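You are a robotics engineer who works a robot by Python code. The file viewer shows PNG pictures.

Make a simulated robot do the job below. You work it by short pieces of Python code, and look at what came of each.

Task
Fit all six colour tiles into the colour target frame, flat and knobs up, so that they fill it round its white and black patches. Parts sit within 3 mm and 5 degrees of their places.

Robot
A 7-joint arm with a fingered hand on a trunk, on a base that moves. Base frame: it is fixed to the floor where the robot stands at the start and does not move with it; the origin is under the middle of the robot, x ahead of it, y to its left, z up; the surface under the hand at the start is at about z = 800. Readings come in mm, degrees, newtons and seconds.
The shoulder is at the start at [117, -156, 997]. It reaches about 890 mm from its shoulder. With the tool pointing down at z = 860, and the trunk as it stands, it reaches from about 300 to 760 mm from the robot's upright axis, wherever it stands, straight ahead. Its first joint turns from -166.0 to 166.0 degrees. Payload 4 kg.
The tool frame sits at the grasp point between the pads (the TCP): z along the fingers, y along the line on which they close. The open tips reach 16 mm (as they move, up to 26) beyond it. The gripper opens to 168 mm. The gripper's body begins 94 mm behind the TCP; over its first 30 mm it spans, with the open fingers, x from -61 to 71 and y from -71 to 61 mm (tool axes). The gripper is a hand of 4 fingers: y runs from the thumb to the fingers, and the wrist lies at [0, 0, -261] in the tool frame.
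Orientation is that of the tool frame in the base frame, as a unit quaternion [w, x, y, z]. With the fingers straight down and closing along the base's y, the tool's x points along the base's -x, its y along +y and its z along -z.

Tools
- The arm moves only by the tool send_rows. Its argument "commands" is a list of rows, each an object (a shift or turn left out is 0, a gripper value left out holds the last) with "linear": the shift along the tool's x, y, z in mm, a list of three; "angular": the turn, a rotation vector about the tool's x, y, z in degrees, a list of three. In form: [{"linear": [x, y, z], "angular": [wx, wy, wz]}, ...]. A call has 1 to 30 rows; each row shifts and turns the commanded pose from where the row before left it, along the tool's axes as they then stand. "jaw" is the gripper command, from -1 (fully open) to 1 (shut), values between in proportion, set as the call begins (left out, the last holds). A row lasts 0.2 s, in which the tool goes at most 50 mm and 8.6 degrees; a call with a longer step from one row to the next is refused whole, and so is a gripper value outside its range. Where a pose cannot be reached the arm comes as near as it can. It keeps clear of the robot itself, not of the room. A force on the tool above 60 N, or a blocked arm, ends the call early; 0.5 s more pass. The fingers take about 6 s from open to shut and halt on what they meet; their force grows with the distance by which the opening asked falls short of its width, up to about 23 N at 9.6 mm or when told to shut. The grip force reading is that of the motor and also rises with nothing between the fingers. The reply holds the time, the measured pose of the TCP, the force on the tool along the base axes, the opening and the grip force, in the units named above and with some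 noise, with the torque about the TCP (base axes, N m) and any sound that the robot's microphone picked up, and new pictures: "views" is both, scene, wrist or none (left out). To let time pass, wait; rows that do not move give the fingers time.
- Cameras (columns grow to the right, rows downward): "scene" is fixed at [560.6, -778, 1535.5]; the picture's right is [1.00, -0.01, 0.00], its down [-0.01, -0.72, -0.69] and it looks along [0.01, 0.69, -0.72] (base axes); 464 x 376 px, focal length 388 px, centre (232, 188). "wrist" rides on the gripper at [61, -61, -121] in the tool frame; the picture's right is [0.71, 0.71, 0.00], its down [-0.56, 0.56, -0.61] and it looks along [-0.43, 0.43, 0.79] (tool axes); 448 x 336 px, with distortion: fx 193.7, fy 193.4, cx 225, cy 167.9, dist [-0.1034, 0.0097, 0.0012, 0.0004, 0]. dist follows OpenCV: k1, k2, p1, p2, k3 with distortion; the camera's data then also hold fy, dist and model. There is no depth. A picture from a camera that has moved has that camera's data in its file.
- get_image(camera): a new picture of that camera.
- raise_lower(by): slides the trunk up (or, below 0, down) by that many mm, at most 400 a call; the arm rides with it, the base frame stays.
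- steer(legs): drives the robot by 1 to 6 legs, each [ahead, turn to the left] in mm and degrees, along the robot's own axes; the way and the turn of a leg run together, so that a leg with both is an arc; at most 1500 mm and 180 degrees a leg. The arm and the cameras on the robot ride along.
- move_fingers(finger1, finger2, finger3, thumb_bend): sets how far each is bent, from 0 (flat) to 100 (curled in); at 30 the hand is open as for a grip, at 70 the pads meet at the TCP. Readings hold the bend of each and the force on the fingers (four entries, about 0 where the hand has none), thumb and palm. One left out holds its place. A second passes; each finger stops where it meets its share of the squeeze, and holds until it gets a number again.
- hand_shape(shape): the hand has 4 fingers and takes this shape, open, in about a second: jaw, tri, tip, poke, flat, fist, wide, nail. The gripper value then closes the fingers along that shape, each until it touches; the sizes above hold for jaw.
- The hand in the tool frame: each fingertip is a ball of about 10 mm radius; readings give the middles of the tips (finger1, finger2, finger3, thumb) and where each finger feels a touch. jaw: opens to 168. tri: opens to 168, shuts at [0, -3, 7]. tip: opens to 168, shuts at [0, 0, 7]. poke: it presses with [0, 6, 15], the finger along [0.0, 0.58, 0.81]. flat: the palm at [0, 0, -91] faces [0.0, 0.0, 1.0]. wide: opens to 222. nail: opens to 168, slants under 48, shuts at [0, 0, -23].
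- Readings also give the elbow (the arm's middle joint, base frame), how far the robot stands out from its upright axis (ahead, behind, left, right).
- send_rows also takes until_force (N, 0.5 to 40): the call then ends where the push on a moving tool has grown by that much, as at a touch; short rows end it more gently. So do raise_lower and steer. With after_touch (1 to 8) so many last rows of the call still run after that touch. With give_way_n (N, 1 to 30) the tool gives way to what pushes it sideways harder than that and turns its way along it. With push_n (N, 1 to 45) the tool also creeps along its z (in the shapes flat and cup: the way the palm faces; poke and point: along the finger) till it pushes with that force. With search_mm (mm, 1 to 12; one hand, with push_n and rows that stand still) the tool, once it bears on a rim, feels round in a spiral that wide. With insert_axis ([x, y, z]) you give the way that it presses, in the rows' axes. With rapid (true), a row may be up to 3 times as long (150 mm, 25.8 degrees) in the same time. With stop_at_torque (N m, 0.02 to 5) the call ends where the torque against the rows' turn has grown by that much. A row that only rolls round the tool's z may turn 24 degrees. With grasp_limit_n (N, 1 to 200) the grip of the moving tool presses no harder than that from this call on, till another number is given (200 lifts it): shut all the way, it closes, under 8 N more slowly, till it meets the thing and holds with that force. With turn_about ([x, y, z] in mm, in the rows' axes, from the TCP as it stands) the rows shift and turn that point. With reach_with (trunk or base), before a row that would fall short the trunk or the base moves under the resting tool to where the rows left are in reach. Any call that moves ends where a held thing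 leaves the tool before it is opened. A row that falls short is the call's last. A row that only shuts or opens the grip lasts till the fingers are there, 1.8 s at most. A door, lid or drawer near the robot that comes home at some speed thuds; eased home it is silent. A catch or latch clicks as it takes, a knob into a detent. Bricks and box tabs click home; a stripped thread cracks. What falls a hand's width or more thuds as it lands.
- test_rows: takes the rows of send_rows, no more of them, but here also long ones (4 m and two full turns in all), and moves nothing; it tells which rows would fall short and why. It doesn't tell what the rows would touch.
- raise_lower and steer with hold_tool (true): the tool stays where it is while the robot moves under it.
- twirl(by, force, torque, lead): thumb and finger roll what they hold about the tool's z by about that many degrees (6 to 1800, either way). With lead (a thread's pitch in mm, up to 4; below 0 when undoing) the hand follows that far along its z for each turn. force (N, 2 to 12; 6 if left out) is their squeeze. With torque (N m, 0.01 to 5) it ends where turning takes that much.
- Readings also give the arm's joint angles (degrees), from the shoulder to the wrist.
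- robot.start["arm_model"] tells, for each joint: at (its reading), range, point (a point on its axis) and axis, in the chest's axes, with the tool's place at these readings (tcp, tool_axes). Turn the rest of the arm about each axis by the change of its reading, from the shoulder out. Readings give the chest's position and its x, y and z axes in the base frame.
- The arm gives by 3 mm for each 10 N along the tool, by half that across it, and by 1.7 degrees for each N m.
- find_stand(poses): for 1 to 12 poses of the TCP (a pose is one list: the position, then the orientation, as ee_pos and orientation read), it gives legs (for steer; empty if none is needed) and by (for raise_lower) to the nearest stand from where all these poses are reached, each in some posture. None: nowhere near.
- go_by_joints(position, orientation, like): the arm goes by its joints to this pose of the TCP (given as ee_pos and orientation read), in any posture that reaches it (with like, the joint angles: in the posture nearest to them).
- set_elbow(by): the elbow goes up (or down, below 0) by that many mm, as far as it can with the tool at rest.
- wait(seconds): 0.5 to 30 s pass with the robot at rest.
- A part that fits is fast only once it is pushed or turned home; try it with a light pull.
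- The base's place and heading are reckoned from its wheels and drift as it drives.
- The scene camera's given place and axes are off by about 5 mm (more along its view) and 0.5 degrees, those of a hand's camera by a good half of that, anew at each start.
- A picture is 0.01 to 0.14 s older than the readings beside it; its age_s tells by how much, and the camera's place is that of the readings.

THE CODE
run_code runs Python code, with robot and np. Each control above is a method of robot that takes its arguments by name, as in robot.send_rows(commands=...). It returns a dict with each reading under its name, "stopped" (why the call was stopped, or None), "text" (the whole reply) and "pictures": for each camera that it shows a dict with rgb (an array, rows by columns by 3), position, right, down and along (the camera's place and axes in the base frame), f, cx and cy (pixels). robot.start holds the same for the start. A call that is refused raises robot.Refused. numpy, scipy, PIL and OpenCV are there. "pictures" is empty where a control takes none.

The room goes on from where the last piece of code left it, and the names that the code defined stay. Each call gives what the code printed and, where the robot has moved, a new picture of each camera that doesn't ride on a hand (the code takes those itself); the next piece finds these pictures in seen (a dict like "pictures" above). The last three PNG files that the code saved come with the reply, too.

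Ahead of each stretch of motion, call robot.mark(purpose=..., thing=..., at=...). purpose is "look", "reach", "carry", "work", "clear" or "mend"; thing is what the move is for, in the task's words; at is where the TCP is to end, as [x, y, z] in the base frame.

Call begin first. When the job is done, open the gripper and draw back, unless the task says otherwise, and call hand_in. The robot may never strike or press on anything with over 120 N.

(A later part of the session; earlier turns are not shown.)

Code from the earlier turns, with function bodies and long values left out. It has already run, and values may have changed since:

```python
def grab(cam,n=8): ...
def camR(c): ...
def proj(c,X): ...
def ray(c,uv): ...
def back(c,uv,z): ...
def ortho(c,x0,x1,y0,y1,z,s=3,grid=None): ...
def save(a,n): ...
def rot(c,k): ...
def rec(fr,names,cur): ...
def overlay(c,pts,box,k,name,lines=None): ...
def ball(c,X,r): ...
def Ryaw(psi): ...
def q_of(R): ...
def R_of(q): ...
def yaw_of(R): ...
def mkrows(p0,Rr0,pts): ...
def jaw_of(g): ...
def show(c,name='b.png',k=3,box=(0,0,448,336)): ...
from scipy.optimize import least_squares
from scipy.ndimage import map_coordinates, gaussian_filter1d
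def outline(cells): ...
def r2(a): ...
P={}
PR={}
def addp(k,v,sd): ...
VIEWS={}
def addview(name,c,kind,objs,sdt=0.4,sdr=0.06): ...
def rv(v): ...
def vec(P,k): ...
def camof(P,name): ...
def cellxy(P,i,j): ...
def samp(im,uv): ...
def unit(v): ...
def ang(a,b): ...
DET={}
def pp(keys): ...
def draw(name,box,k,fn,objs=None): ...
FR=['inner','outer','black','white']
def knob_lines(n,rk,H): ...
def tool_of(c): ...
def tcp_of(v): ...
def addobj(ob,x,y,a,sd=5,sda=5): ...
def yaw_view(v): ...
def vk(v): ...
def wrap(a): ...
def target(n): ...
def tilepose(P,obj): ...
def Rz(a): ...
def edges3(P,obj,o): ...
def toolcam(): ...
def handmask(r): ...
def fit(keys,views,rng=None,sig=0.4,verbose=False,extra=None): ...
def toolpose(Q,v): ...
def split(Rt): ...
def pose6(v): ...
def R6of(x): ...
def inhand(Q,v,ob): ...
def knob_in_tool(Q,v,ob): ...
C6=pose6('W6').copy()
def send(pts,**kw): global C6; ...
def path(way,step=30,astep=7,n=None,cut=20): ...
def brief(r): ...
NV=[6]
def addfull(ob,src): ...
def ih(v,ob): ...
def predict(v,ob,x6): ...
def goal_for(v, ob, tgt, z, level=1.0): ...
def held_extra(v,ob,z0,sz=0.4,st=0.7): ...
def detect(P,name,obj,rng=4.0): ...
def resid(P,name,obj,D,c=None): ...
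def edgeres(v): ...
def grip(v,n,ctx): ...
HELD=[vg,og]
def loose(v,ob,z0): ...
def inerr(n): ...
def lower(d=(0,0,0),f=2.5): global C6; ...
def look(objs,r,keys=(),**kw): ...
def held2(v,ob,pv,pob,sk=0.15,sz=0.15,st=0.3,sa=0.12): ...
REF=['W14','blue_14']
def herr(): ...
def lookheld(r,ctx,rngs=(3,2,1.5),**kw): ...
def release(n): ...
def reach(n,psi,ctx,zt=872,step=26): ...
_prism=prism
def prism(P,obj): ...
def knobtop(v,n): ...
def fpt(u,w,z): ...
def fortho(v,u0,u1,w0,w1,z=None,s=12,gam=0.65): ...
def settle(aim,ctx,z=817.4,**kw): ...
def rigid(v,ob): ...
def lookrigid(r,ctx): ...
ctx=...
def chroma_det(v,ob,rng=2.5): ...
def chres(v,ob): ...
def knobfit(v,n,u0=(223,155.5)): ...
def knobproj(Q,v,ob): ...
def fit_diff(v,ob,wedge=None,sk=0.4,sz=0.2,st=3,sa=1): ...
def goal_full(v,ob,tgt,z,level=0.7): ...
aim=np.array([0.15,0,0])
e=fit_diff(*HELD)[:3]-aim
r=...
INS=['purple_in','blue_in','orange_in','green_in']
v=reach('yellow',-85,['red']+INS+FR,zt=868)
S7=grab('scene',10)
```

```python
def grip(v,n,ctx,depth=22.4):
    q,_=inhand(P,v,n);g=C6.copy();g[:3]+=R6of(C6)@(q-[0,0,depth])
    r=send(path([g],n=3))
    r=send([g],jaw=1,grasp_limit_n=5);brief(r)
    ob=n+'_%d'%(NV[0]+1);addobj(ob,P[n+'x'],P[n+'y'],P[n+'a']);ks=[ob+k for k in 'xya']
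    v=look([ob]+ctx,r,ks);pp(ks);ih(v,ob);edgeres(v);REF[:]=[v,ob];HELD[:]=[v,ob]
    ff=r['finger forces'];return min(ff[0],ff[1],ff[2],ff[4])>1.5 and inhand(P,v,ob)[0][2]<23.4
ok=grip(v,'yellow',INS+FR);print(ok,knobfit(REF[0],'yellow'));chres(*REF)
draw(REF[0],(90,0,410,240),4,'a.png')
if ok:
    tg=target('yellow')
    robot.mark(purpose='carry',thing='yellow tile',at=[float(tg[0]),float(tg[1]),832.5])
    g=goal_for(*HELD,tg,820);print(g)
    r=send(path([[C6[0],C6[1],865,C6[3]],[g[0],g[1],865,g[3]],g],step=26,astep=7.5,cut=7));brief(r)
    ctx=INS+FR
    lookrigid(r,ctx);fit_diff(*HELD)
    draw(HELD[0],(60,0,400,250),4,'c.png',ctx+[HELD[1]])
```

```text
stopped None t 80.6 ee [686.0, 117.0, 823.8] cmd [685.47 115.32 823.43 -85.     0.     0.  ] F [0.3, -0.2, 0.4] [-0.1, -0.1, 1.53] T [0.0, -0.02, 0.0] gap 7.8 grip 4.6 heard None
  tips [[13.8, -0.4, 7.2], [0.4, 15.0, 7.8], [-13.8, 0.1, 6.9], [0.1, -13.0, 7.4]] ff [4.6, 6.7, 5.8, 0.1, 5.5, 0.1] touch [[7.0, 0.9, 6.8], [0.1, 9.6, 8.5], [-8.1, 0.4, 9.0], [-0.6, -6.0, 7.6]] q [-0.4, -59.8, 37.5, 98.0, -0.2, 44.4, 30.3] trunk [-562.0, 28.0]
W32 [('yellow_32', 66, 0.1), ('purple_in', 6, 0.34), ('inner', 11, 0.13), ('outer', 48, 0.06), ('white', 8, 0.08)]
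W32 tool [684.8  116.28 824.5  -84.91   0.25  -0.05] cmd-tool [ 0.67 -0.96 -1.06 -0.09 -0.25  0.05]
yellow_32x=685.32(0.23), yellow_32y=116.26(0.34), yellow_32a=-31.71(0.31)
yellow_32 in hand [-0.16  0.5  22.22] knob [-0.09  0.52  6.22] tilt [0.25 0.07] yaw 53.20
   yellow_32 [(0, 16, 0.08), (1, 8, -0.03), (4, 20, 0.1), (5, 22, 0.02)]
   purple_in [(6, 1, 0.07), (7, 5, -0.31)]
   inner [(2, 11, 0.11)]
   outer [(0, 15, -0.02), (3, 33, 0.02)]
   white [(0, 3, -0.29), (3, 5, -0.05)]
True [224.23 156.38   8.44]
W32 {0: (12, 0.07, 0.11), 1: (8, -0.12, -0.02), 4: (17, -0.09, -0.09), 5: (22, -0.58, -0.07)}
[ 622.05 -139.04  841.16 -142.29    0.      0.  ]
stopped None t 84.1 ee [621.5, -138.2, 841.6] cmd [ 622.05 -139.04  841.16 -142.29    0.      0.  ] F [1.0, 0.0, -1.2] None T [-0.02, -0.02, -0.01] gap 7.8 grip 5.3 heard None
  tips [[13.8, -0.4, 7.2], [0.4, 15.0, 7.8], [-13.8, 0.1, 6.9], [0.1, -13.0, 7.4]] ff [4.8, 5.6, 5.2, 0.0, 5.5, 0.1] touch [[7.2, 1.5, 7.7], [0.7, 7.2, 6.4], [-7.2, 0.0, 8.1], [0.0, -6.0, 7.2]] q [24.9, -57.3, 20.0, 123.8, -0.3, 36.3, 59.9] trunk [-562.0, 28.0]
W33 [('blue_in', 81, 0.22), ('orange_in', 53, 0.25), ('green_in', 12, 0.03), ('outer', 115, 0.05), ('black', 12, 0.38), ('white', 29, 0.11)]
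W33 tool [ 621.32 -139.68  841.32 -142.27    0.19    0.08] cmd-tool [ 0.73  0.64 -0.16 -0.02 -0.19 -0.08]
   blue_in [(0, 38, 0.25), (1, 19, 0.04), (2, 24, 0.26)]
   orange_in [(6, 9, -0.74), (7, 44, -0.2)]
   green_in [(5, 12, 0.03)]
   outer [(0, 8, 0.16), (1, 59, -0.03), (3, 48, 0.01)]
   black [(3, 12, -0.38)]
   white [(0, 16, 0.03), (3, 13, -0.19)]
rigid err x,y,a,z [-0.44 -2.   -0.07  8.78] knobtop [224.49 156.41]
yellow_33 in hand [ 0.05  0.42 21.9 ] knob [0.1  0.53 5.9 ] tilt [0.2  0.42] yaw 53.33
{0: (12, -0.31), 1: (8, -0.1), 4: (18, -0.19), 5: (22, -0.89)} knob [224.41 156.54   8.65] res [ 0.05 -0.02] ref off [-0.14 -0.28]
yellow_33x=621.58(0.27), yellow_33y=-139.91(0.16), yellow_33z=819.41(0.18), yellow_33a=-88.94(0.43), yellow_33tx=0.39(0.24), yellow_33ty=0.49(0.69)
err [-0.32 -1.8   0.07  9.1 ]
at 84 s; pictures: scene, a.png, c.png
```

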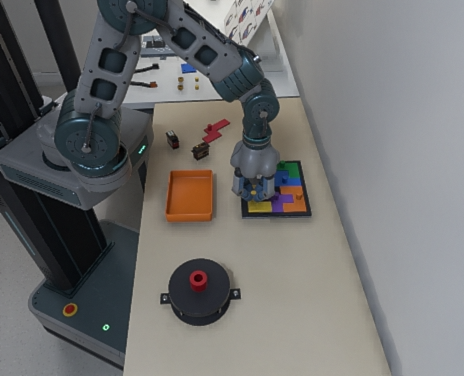

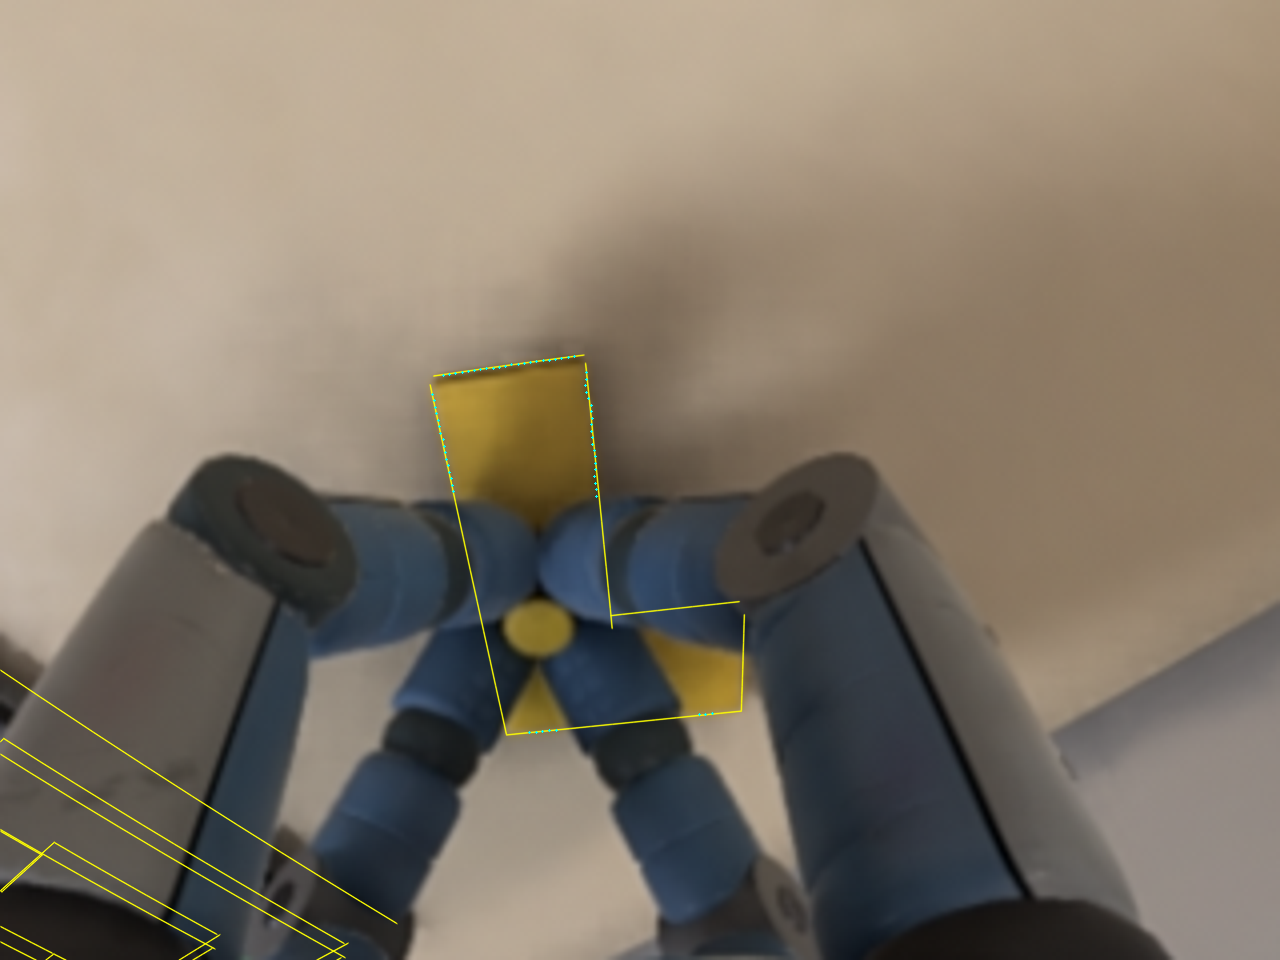

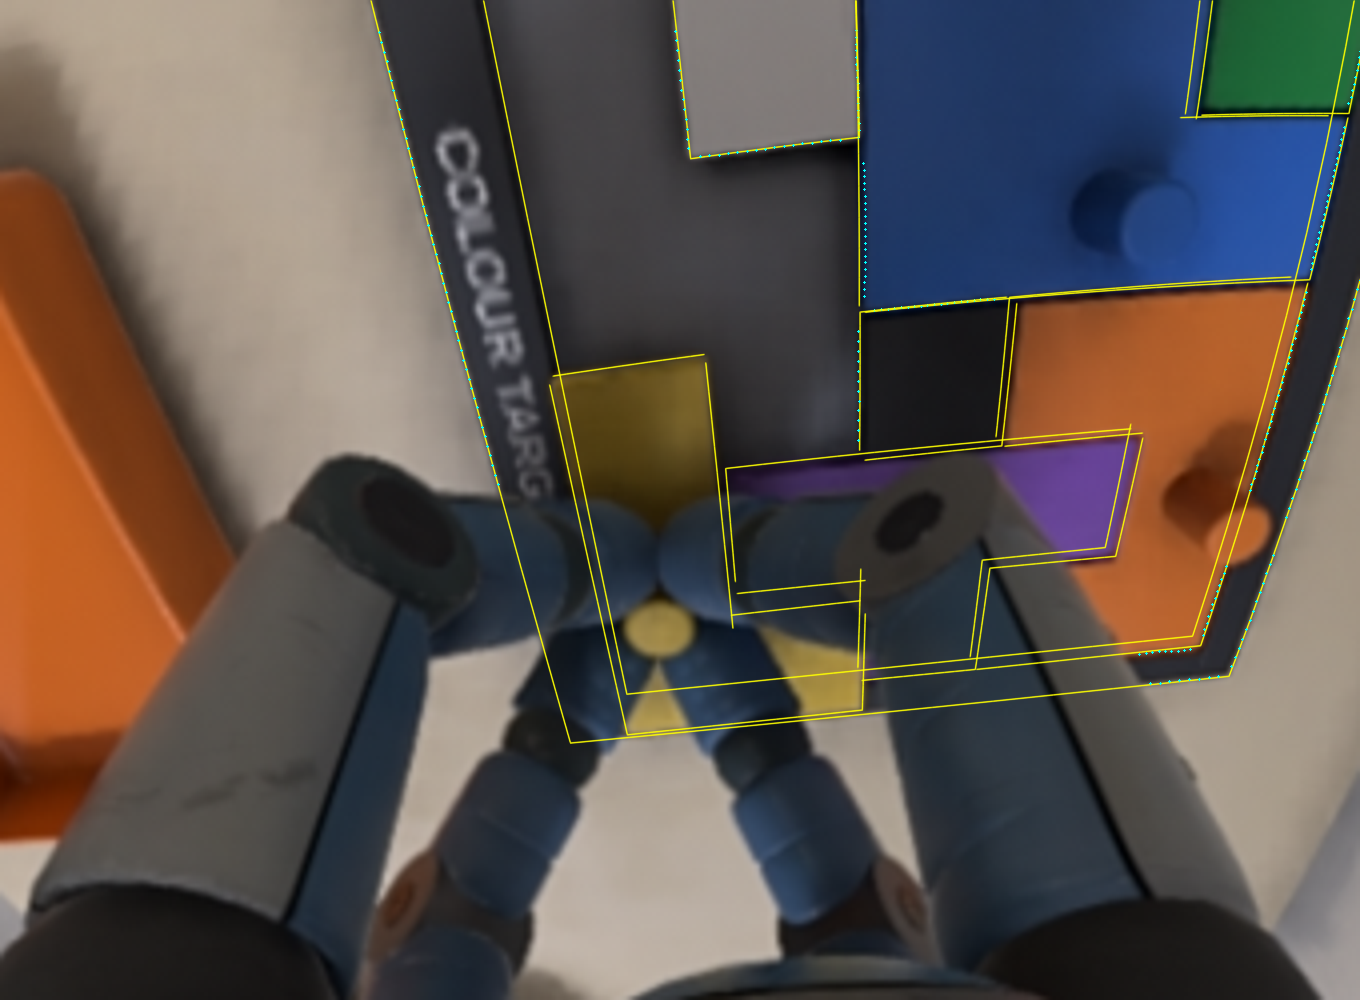

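```python
kin=[n+k for n in INS for k in 'xya']
for k in kin: PR[k]=(P[k],0.4)
D=DET['W33','blue_in'];DET['W33','blue_in']=D[D[:,0]!=0]
fit(vk('W33')+kin,['W33']);edgeres('W33');print([inerr(n[:-3]) for n in INS])
e1=rigid(*HELD)
aim=np.array([0,-0.15,-0.15])
r=send(path([goal_for(*HELD,target('yellow')+aim+[-0.1,-0.2,0],817.3)],n=3))
def lookrigid(r,ctx):
    n=REF[1].split('_')[0];ob=n+'_%d'%(NV[0]+1)
    p,Rt=tool_of(grab('wrist',1));addfull(ob,predict(*REF,np.r_[p,split(Rt)]))
    v=look(ctx,r,occl=[ob]+[k for k in INS if k not in ctx],skip=SKIP);edgeres(v);return rigid(v,ob)
SKIP={('blue_in',0),('outer',2)}
e1=lookrigid(r,ctx);e2=fit_diff(*HELD,sk=0.2,sz=0.1,st=1,sa=0.3);e=(e1+e2)[:3]/2-aim;print(e)
if np.abs(e[:2]).max()<0.65 and abs(e[2])<0.5:
    r=lower(-0.8*e);lookrigid(r,ctx);fit_diff(*HELD)
draw(HELD[0],(60,0,400,250),4,'c.png',ctx+[HELD[1]])
```

```text
blue_in [(1, 19, 0.01), (2, 24, 0.02)]
   orange_in [(6, 9, -0.15), (7, 44, -0.01)]
   green_in [(5, 12, -0.03)]
   outer [(0, 8, 0.19), (1, 59, -0.03), (3, 48, 0.02)]
   black [(3, 12, -0.26)]
   white [(0, 16, 0.03), (3, 13, -0.1)]
[array([ 0.71,  0.04, -0.39]), array([-0.24,  0.08, -0.26]), array([-0.04, -0.66, -0.14]), array([ 0.06, -0.31, -0.09])]
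rigid err x,y,a,z [-0.34 -2.   -0.04  8.97] knobtop [224.49 156.41]
W34 [('blue_in', 44, 0.05), ('orange_in', 54, 0.08), ('green_in', 12, 0.05), ('outer', 122, 0.07), ('black', 12, 0.27), ('white', 30, 0.09)]
W34 tool [ 621.61 -138.38  839.54 -142.66    0.14    0.12] cmd-tool [ 0.68  0.98 -0.36  0.25 -0.14 -0.12]
   blue_in [(1, 20, 0.04), (2, 24, -0.01)]
   orange_in [(6, 10, -0.0), (7, 44, 0.02)]
   green_in [(5, 12, -0.02)]
   outer [(0, 15, 0.11), (1, 59, -0.04), (3, 48, 0.01)]
   black [(3, 12, -0.27)]
   white [(0, 16, -0.05), (3, 14, -0.02)]
rigid err x,y,a,z [-0.17 -0.71 -0.46  7.  ] knobtop [224.31 156.1 ]
yellow_34 in hand [ 0.03  0.6  22.16] knob [0.06 0.49 6.16] tilt [ 0.11 -0.4 ] yaw 53.16
{0: (12, -0.36), 1: (8, -0.11), 4: (18, -0.21), 5: (22, -0.77)} knob [224.26 156.22   8.74] res [0.01 0.05] ref off [-0.14 -0.28]
yellow_34x=621.96(0.15), yellow_34y=-138.78(0.11), yellow_34z=817.38(0.09), yellow_34a=-89.50(0.24), yellow_34tx=-0.24(0.23), yellow_34ty=-0.04(0.44)
err [ 0.05 -0.68 -0.49  7.06]
[-0.06 -0.54 -0.33]
stopped stopped in row 9: the force on the tool changed by as much as was asked; the commanded pose now lies on the row's line, as far along as the tool got t 87.4 ee [621.7, -135.8, 833.0] cmd [ 622.34 -136.96  832.34 -142.15    0.      0.  ] F [-0.4, -0.5, 1.6] None T [0.0, 0.01, -0.02] gap 6.0 grip 5.1 heard None
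  tips [[13.8, -0.4, 7.2], [0.4, 15.0, 7.8], [-13.8, 0.1, 6.9], [0.1, -13.0, 7.4]] ff [4.2, 5.9, 4.8, 0.0, 7.1, 0.0] touch [[6.1, 0.3, 7.6], [0.0, 8.4, 8.5], [-5.5, 0.9, 7.2], [1.0, -7.3, 9.4]] q [24.5, -57.2, 21.5, 123.9, -0.3, 34.7, 60.1] trunk [-562.0, 28.0]
W35 [('blue_in', 46, 0.03), ('orange_in', 53, 0.07), ('green_in', 10, 0.06), ('outer', 120, 0.08), ('black', 13, 0.17), ('white', 31, 0.09)]
W35 tool [ 621.91 -137.32  832.67 -142.17    0.19    0.14] cmd-tool [ 0.44  0.36 -0.33  0.02 -0.19 -0.14]
   blue_in [(1, 21, 0.03), (2, 25, -0.01)]
   orange_in [(6, 10, 0.01), (7, 43, -0.0)]
   green_in [(5, 10, -0.04)]
   outer [(0, 15, 0.11), (1, 57, -0.02), (3, 48, 0.03)]
   black [(3, 13, -0.17)]
   white [(0, 16, -0.02), (3, 15, -0.17)]
rigid err x,y,a,z [0.12 0.36 0.03 0.13] knobtop [224.34 156.2 ]
yellow_35 in hand [-0.17  0.58 21.86] knob [0.08 0.45 5.87] tilt [ 0.89 -0.47] yaw 53.07
{0: (12, -0.51), 1: (8, -0.18), 4: (17, -0.3), 5: (22, -0.45)} knob [224.34 156.32   8.69] res [-0.01  0.04] ref off [-0.14 -0.28]
yellow_35x=622.08(0.28), yellow_35y=-137.81(0.16), yellow_35z=810.80(0.18), yellow_35a=-89.10(0.46), yellow_35tx=-0.73(0.24), yellow_35ty=0.55(0.73)
err [ 0.17  0.29 -0.09  0.49]
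at 87 s; pictures: scene, c.png
```

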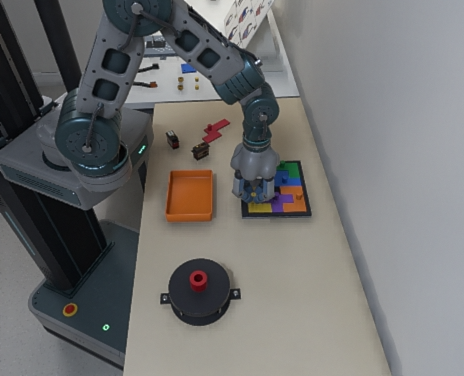

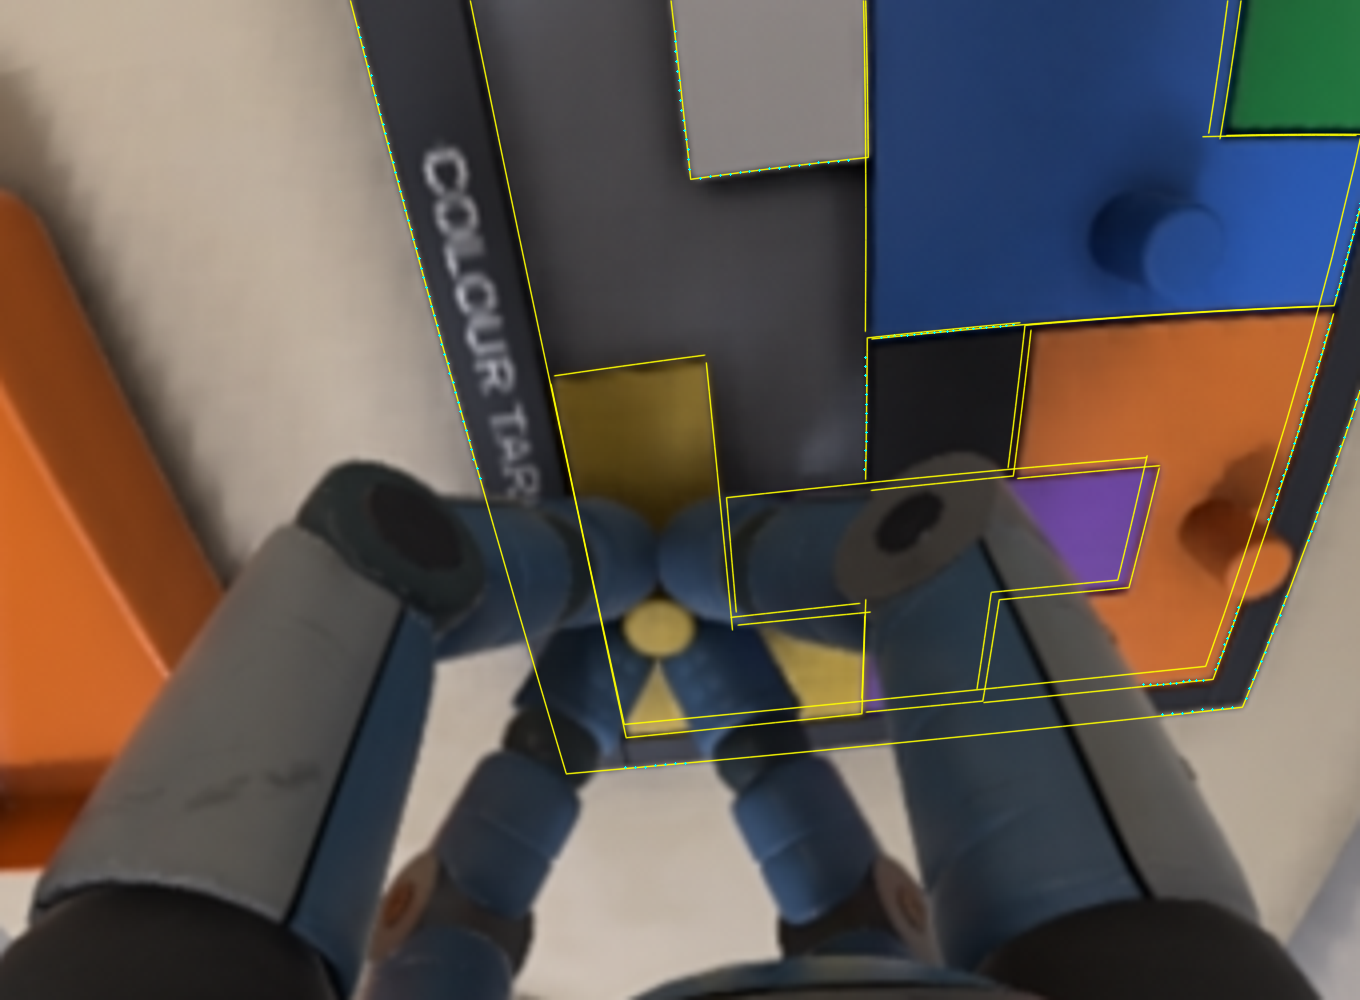

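```python
release('yellow');INS.append('yellow_in')
v=reach('red',-150,INS+FR,zt=884)
draw(v,(0,0,448,336),3,'c.png')
S8=grab('scene',10);show(S8,'a.png',7,(160,90,330,230))
```

```text
stopped None t 88.3 ee [621.8, -135.7, 832.9] cmd [ 622.34 -136.96  832.34 -142.15    0.      0.  ] F [0.0, -0.2, -0.3] [0.14, 0.08, 0.43] T [0.01, -0.03, -0.05] gap 25.4 grip 0.0 heard None
  tips [[23.0, -0.2, 7.8], [-0.1, 23.7, 7.2], [-22.4, 1.0, 7.2], [0.2, -22.5, 6.8]] ff [0.1, 0.1, 0.1, 0.1, 0.0, 0.1] touch None q [24.5, -57.3, 21.5, 123.9, -0.3, 34.7, 60.1] trunk [-562.0, 28.0]
stopped None t 92.2 ee [504.1, 145.8, 838.2] cmd [ 505.51  145.04  837.72 -150.      0.      0.  ] F [-0.9, -0.8, -0.1] None T [0.0, 0.0, 0.03] gap 24.9 grip 0.2 heard None
  tips [[23.0, -0.2, 7.8], [0.0, 23.5, 7.5], [-22.4, 1.0, 7.2], [0.2, -22.5, 6.8]] ff [0.0, 0.1, 0.1, 0.1, 0.0, 0.1] touch None q [-9.1, -74.8, 15.3, 132.2, 0.3, 32.4, 118.9] trunk [-562.0, 28.0]
W36 [('red', 122, 0.06), ('blue_in', 6, 0.24), ('green_in', 11, 0.29), ('outer', 26, 0.16)]
W36 tool [ 503.9   146.31  837.86 -150.28   -0.04   -0.32] cmd-tool [ 1.61 -1.27 -0.14  0.28  0.04  0.32]
redx=505.28(0.49), redy=147.64(0.73), reda=40.37(0.13)
red in hand [ 1.7  -0.59 35.59] knob [ 1.77 -0.54 19.59] tilt [0.26 0.19] yaw -169.35
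   red [(2, 30, -0.0), (3, 21, -0.03), (4, 50, 0.01), (5, 8, -1.42), (6, 9, -0.11), (7, 4, -0.07)]
   blue_in [(2, 6, -0.24)]
   green_in [(5, 11, -0.29)]
   outer [(1, 26, 0.16)]
at 92 s; pictures: scene, c.png, a.png
```

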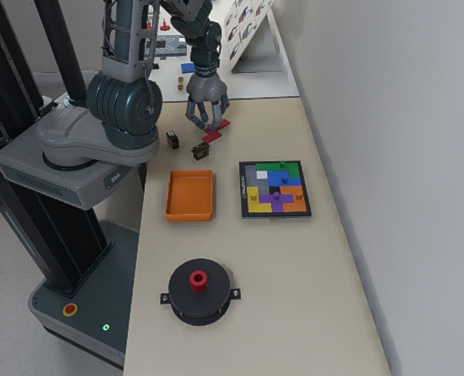

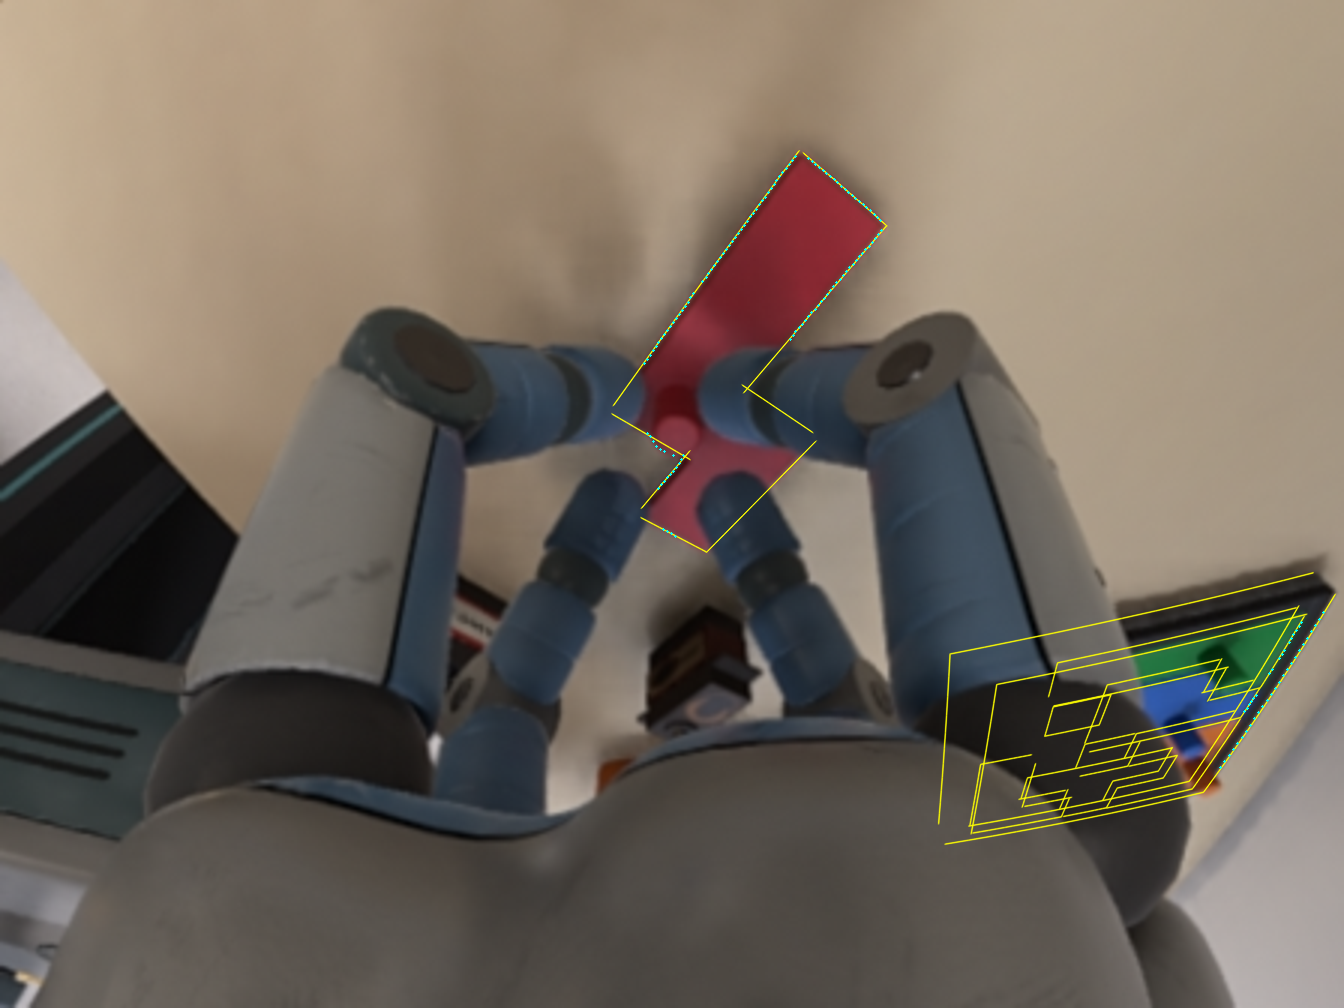

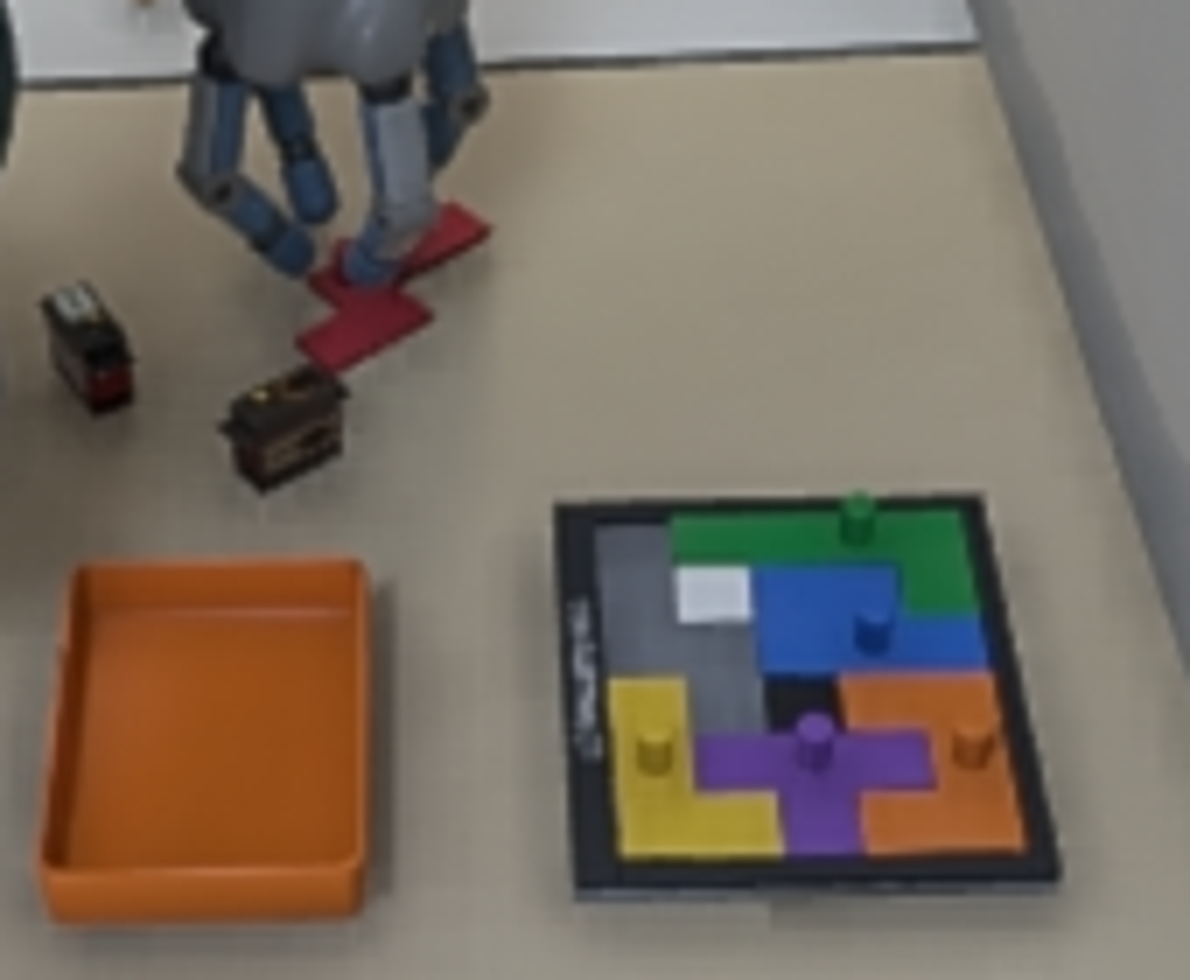

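```python
ok=grip(v,'red',INS+FR);print(ok,knobfit(REF[0],'red'));chres(*REF)
draw(REF[0],(90,0,410,240),4,'a.png')
if ok:
    tg=target('red')
    robot.mark(purpose='carry',thing='red tile',at=[float(tg[0]),float(tg[1]),832.5])
    g=goal_for(*HELD,tg,820);print(g)
    g[:2]+=[-0.7,1.2]
    r=send(path([[C6[0],C6[1],880,C6[3]],[g[0],g[1],868,g[3]],g],step=26,astep=7.5,cut=7));brief(r)
    ctx=INS+FR
    lookrigid(r,ctx);fit_diff(*HELD)
    draw(HELD[0],(60,0,400,250),4,'c.png',ctx+[HELD[1]])
```

```text
stopped None t 94.4 ee [505.8, 147.7, 825.5] cmd [ 506.68  146.4   824.53 -150.      0.      0.  ] F [0.3, 0.0, -0.9] [-0.12, -0.02, 0.39] T [-0.04, 0.02, -0.01] gap 8.2 grip 4.5 heard None
  tips [[14.4, -0.2, 6.8], [0.2, 14.3, 6.9], [-13.8, 0.4, 7.1], [0.3, -13.3, 7.4]] ff [5.3, 5.1, 5.6, 0.1, 5.1, 0.0] touch [[6.2, -0.5, 6.5], [0.7, 7.0, 6.9], [-5.6, 0.0, 6.6], [0.0, -6.4, 7.4]] q [-9.4, -74.4, 17.9, 132.1, 0.3, 29.9, 118.8] trunk [-562.0, 28.0]
W37 [('red_37', 104, 0.07), ('blue_in', 4, 0.25), ('green_in', 8, 0.27), ('outer', 22, 0.12)]
W37 tool [ 505.54  147.28  824.84 -150.07   -0.02   -0.27] cmd-tool [ 1.14 -0.88 -0.31  0.07  0.02  0.27]
red_37x=505.85(0.53), red_37y=147.15(0.72), red_37a=40.03(0.15)
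red_37 in hand [ 0.12  0.21 22.57] knob [0.18 0.25 6.57] tilt [0.23 0.15] yaw -169.90
   red_37 [(2, 29, -0.02), (3, 23, 0.02), (4, 52, 0.0)]
   blue_in [(2, 4, -0.25)]
   green_in [(5, 8, -0.27)]
   outer [(1, 22, 0.12)]
True [224.04 156.06   8.62]
W37 {0: (2, 0.05, 0.15), 2: (29, 0.08, 0.1), 3: (23, 0.28, 0.32), 4: (48, -0.4, -0.7), 7: (11, -0.08, -0.1)}
[621.76 -82.87 842.25 -99.03   0.     0.  ]
stopped None t 97.9 ee [620.2, -81.1, 842.5] cmd [621.06 -81.67 842.25 -99.03   0.     0.  ] F [-0.8, -0.6, -0.3] None T [-0.02, 0.0, -0.02] gap 8.1 grip 4.9 heard None
  tips [[14.4, -0.2, 6.8], [0.2, 14.3, 6.9], [-13.8, 0.4, 7.1], [0.3, -13.3, 7.4]] ff [5.0, 4.9, 5.4, 0.1, 4.9, 0.1] touch [[6.3, -0.1, 6.6], [0.0, 7.0, 6.6], [-5.7, 0.0, 7.0], [0.0, -5.6, 7.0]] q [21.0, -62.8, 20.1, 123.4, 0.0, 36.6, 26.2] trunk [-562.0, 28.0]
W38 [('purple_in', 11, 0.06), ('blue_in', 1, 0.49), ('orange_in', 16, 0.2), ('green_in', 84, 0.11), ('outer', 37, 0.18)]
W38 tool [621.18 -82.14 841.44 -99.41  -0.09   0.09] cmd-tool [-0.11  0.47  0.81  0.38  0.09 -0.09]
   purple_in [(2, 11, -0.02)]
   blue_in [(1, 1, -0.49)]
   orange_in [(6, 16, -0.2)]
   green_in [(0, 60, -0.01), (2, 5, -1.65), (5, 19, -0.17)]
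   outer [(0, 18, 0.12), (1, 19, 0.22)]
rigid err x,y,a,z [ 0.43  0.03 -0.31  8.56] knobtop [223.98 156.03]
red_38 in hand [ 0.2   0.09 22.1 ] knob [ 0.34 -0.12  6.1 ] tilt [ 0.5  -0.78] yaw -170.08
{0: (2, -0.01), 2: (29, -0.05), 3: (23, -0.07), 4: (48, -0.28), 7: (11, -0.11)} knob [223.74 156.1    8.43] res [ 0.01 -0.22] ref off [-0.36  0.08]
red_38x=621.27(0.14), red_38y=-81.99(0.05), red_38z=819.34(0.14), red_38a=90.51(0.17), red_38tx=-0.71(0.19), red_38ty=-0.60(0.35)
err [ 0.33  0.13 -0.48  9.02]
at 98 s; pictures: scene, a.png, c.png
```

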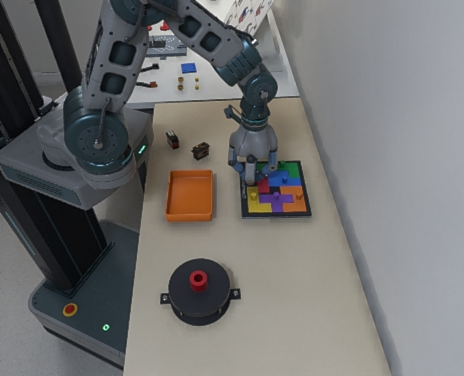

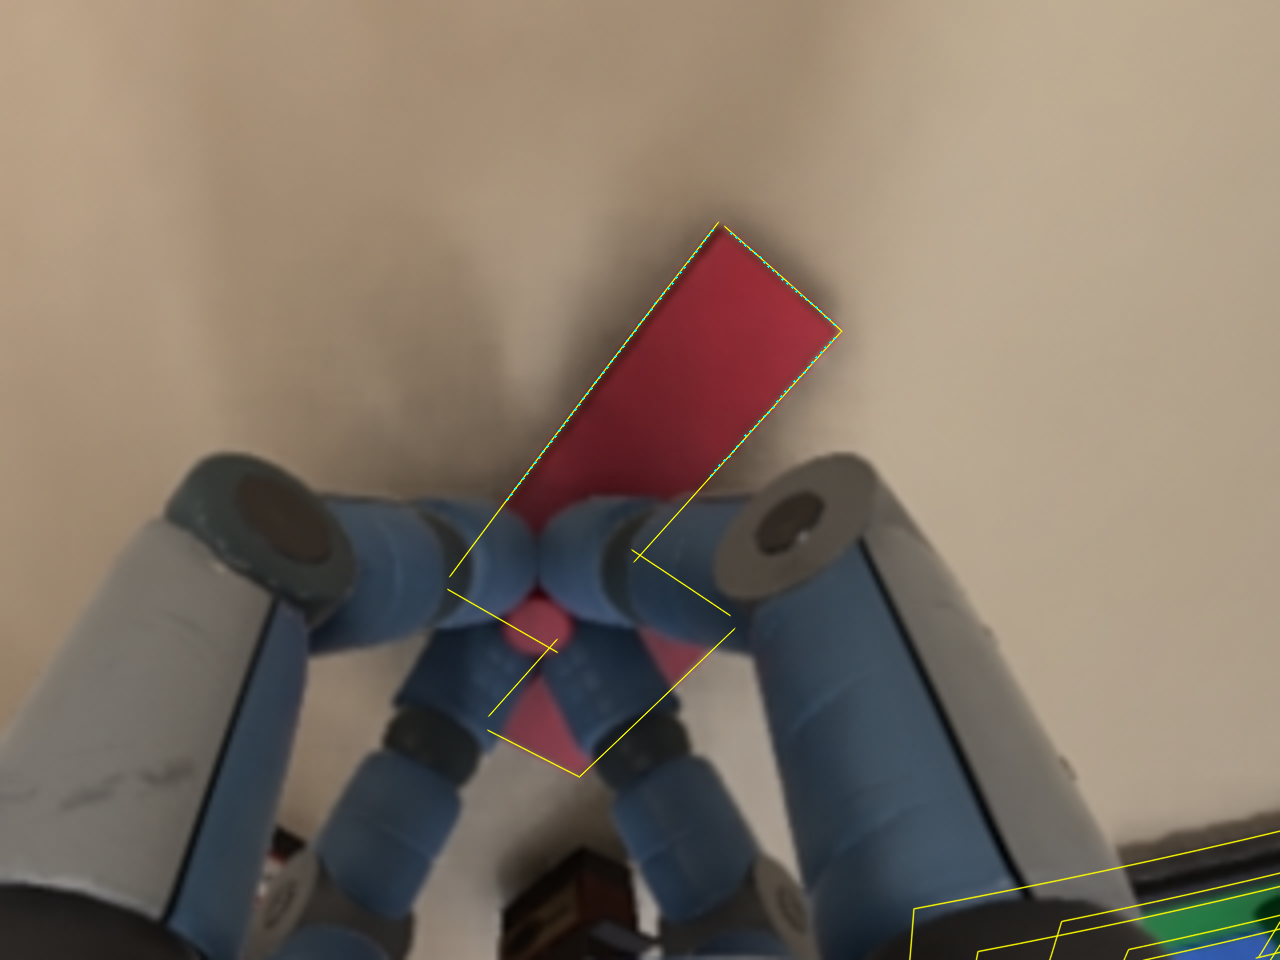

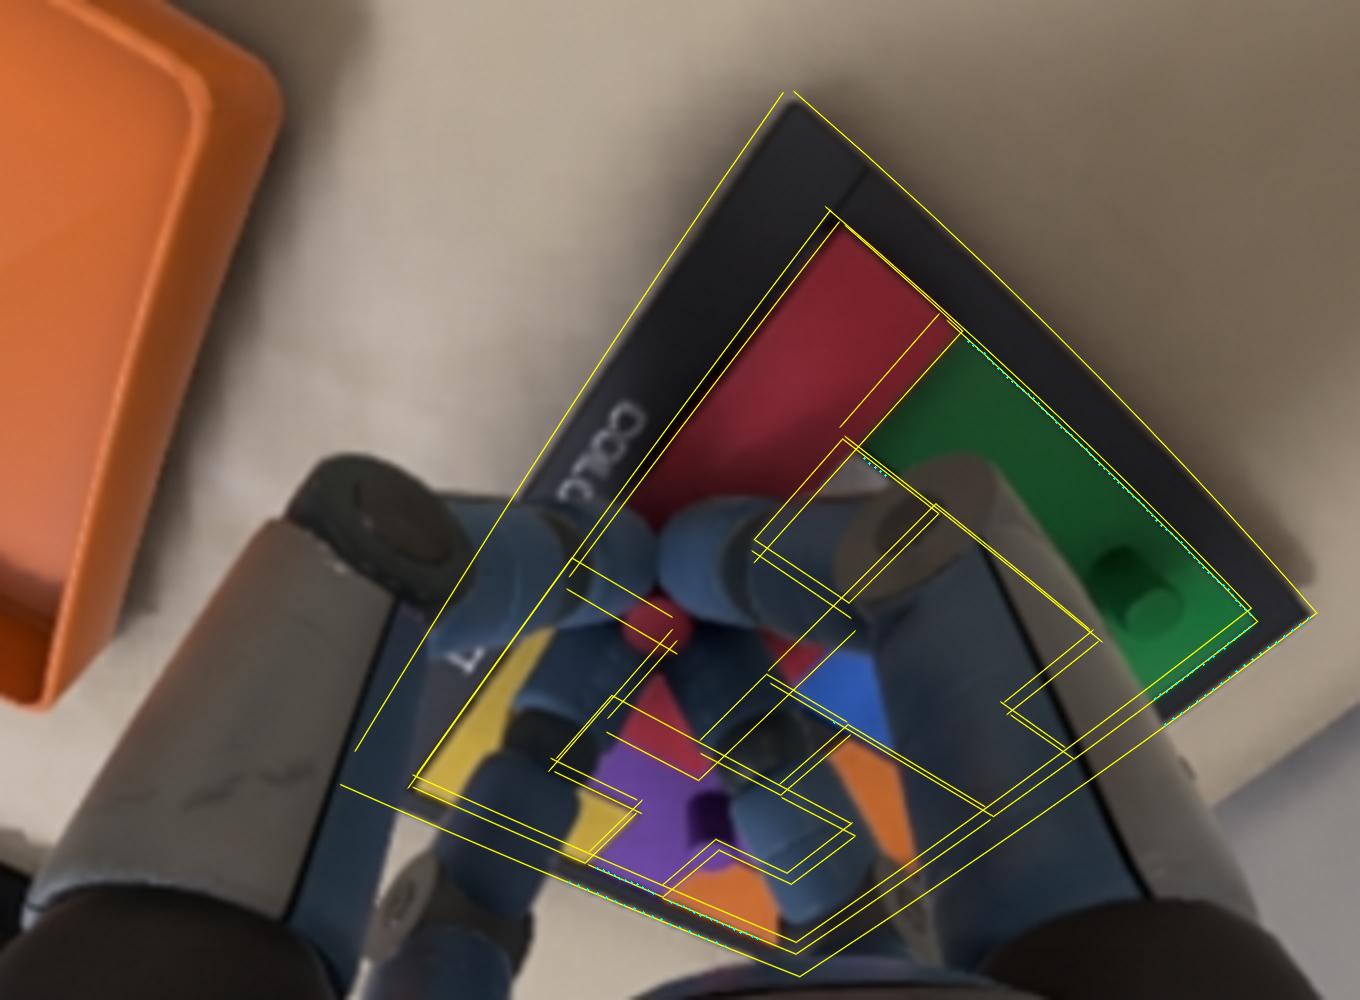

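```python
def prism(P,obj):
    if obj=='outerb':
        xy,zb,zt_,sg=_prism(P,'outer');return xy,zb+P['zf'],zt_,sg
    return _prism(P,obj)
def det_outerb(v,rng=2):
    c=camof(P,v);o=c['position'];im=c['rgb'].mean(2);mask=VIEWS[v]['mask'];A,B,N,vis=edges3(P,'outerb',o);ss=np.arange(-rng-3,rng+3.01,0.1);res=[]
    for e in np.where(vis)[0]:
        for t in np.linspace(0.03,0.97,70):
            X=A[e]+t*(B[e]-A[e]);u=proj(c,X)
            if not(8<u[0]<440 and 8<u[1]<328) or unit(X-o)@c['along']<0.55: continue
            tg_=unit(proj(c,X+0.01*(B[e]-A[e]))-u);nn=np.array([tg_[1],-tg_[0]])
            if nn@(proj(c,X+N[e])-u)<0: nn=-nn
            if any(mask[int(round((u+k*nn)[1])),int(round((u+k*nn)[0]))] for k in(-5,0,5)): continue
            sig=np.mean([map_coordinates(im,(u+j*tg_+ss[:,None]*nn).T[::-1],order=1) for j in(-1.3,-0.65,0,0.65,1.3)],0)
            g=np.gradient(gaussian_filter1d(sig,6));g[np.abs(ss)>rng]=-1e9;k=int(np.argmax(g))
            if sig[k+15]-sig[k-15]>12 and abs(ss[k])<rng-0.1: res.append((e,t,*(u+ss[k]*nn),*nn,0))
    return np.array(res).reshape(-1,7)
for v_ in ['W9','W23','W25','W28','W30','W38']:
    D=det_outerb(v_);e=resid(P,v_,'outerb',D);print(v_,[(int(k),int((D[:,0]==k).sum()),round(float(np.median(e[D[:,0]==k])),2),round(float(np.std(e[D[:,0]==k])),2)) for k in np.unique(D[:,0])])
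def refit_outer(v):
    if 'outerb' not in VIEWS[v]['objs']: VIEWS[v]['objs'].append('outerb')
    DET[v,'outerb']=det_outerb(v)
    D=DET[v,'green_in'];DET[v,'green_in']=D[D[:,0]==5]
    fit(vk(v),[v]);edgeres(v);print(pose6(v))
refit_outer('W38');e1=rigid(*HELD);e2=fit_diff(*HELD,sk=0.2,sz=0.1,st=1,sa=0.3)
save(fortho('W38',-92,30,20,105,s=10,gam=0.5),'b.png')
```

```text
W9 [(0, 16, 0.13, 0.17)]
W23 [(0, 70, -0.37, 0.37)]
W25 [(0, 70, 0.23, 0.28)]
W28 [(2, 43, -0.37, 0.17)]
W30 [(2, 40, -0.37, 0.18)]
W38 [(3, 31, 0.73, 0.23)]
   purple_in [(2, 11, 0.0)]
   blue_in [(1, 1, -0.02)]
   orange_in [(6, 16, -0.13)]
   green_in [(5, 19, -0.2)]
   outer [(0, 18, 0.13), (1, 19, 0.19)]
   outerb [(3, 31, -0.03)]
[620.67 -81.34 842.13 -99.29  -0.15   0.12]
rigid err x,y,a,z [-0.09  0.8  -0.18  9.25] knobtop [223.98 156.03]
red_38 in hand [ 0.19  0.26 22.38] knob [ 0.31 -0.01  6.38] tilt [ 0.44 -0.96] yaw -170.02
{0: (2, 0.05), 2: (29, -0.04), 3: (23, -0.13), 4: (48, -0.34), 7: (11, -0.23)} knob [223.74 156.1    8.43] res [ 0.08 -0.33] ref off [-0.36  0.08]
red_38x=620.91(0.12), red_38y=-81.25(0.05), red_38z=819.75(0.09), red_38a=90.70(0.15), red_38tx=-0.73(0.18), red_38ty=-0.76(0.31)
err [-0.02  0.87 -0.3   9.43]
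at 98 s; pictures: b.png
```

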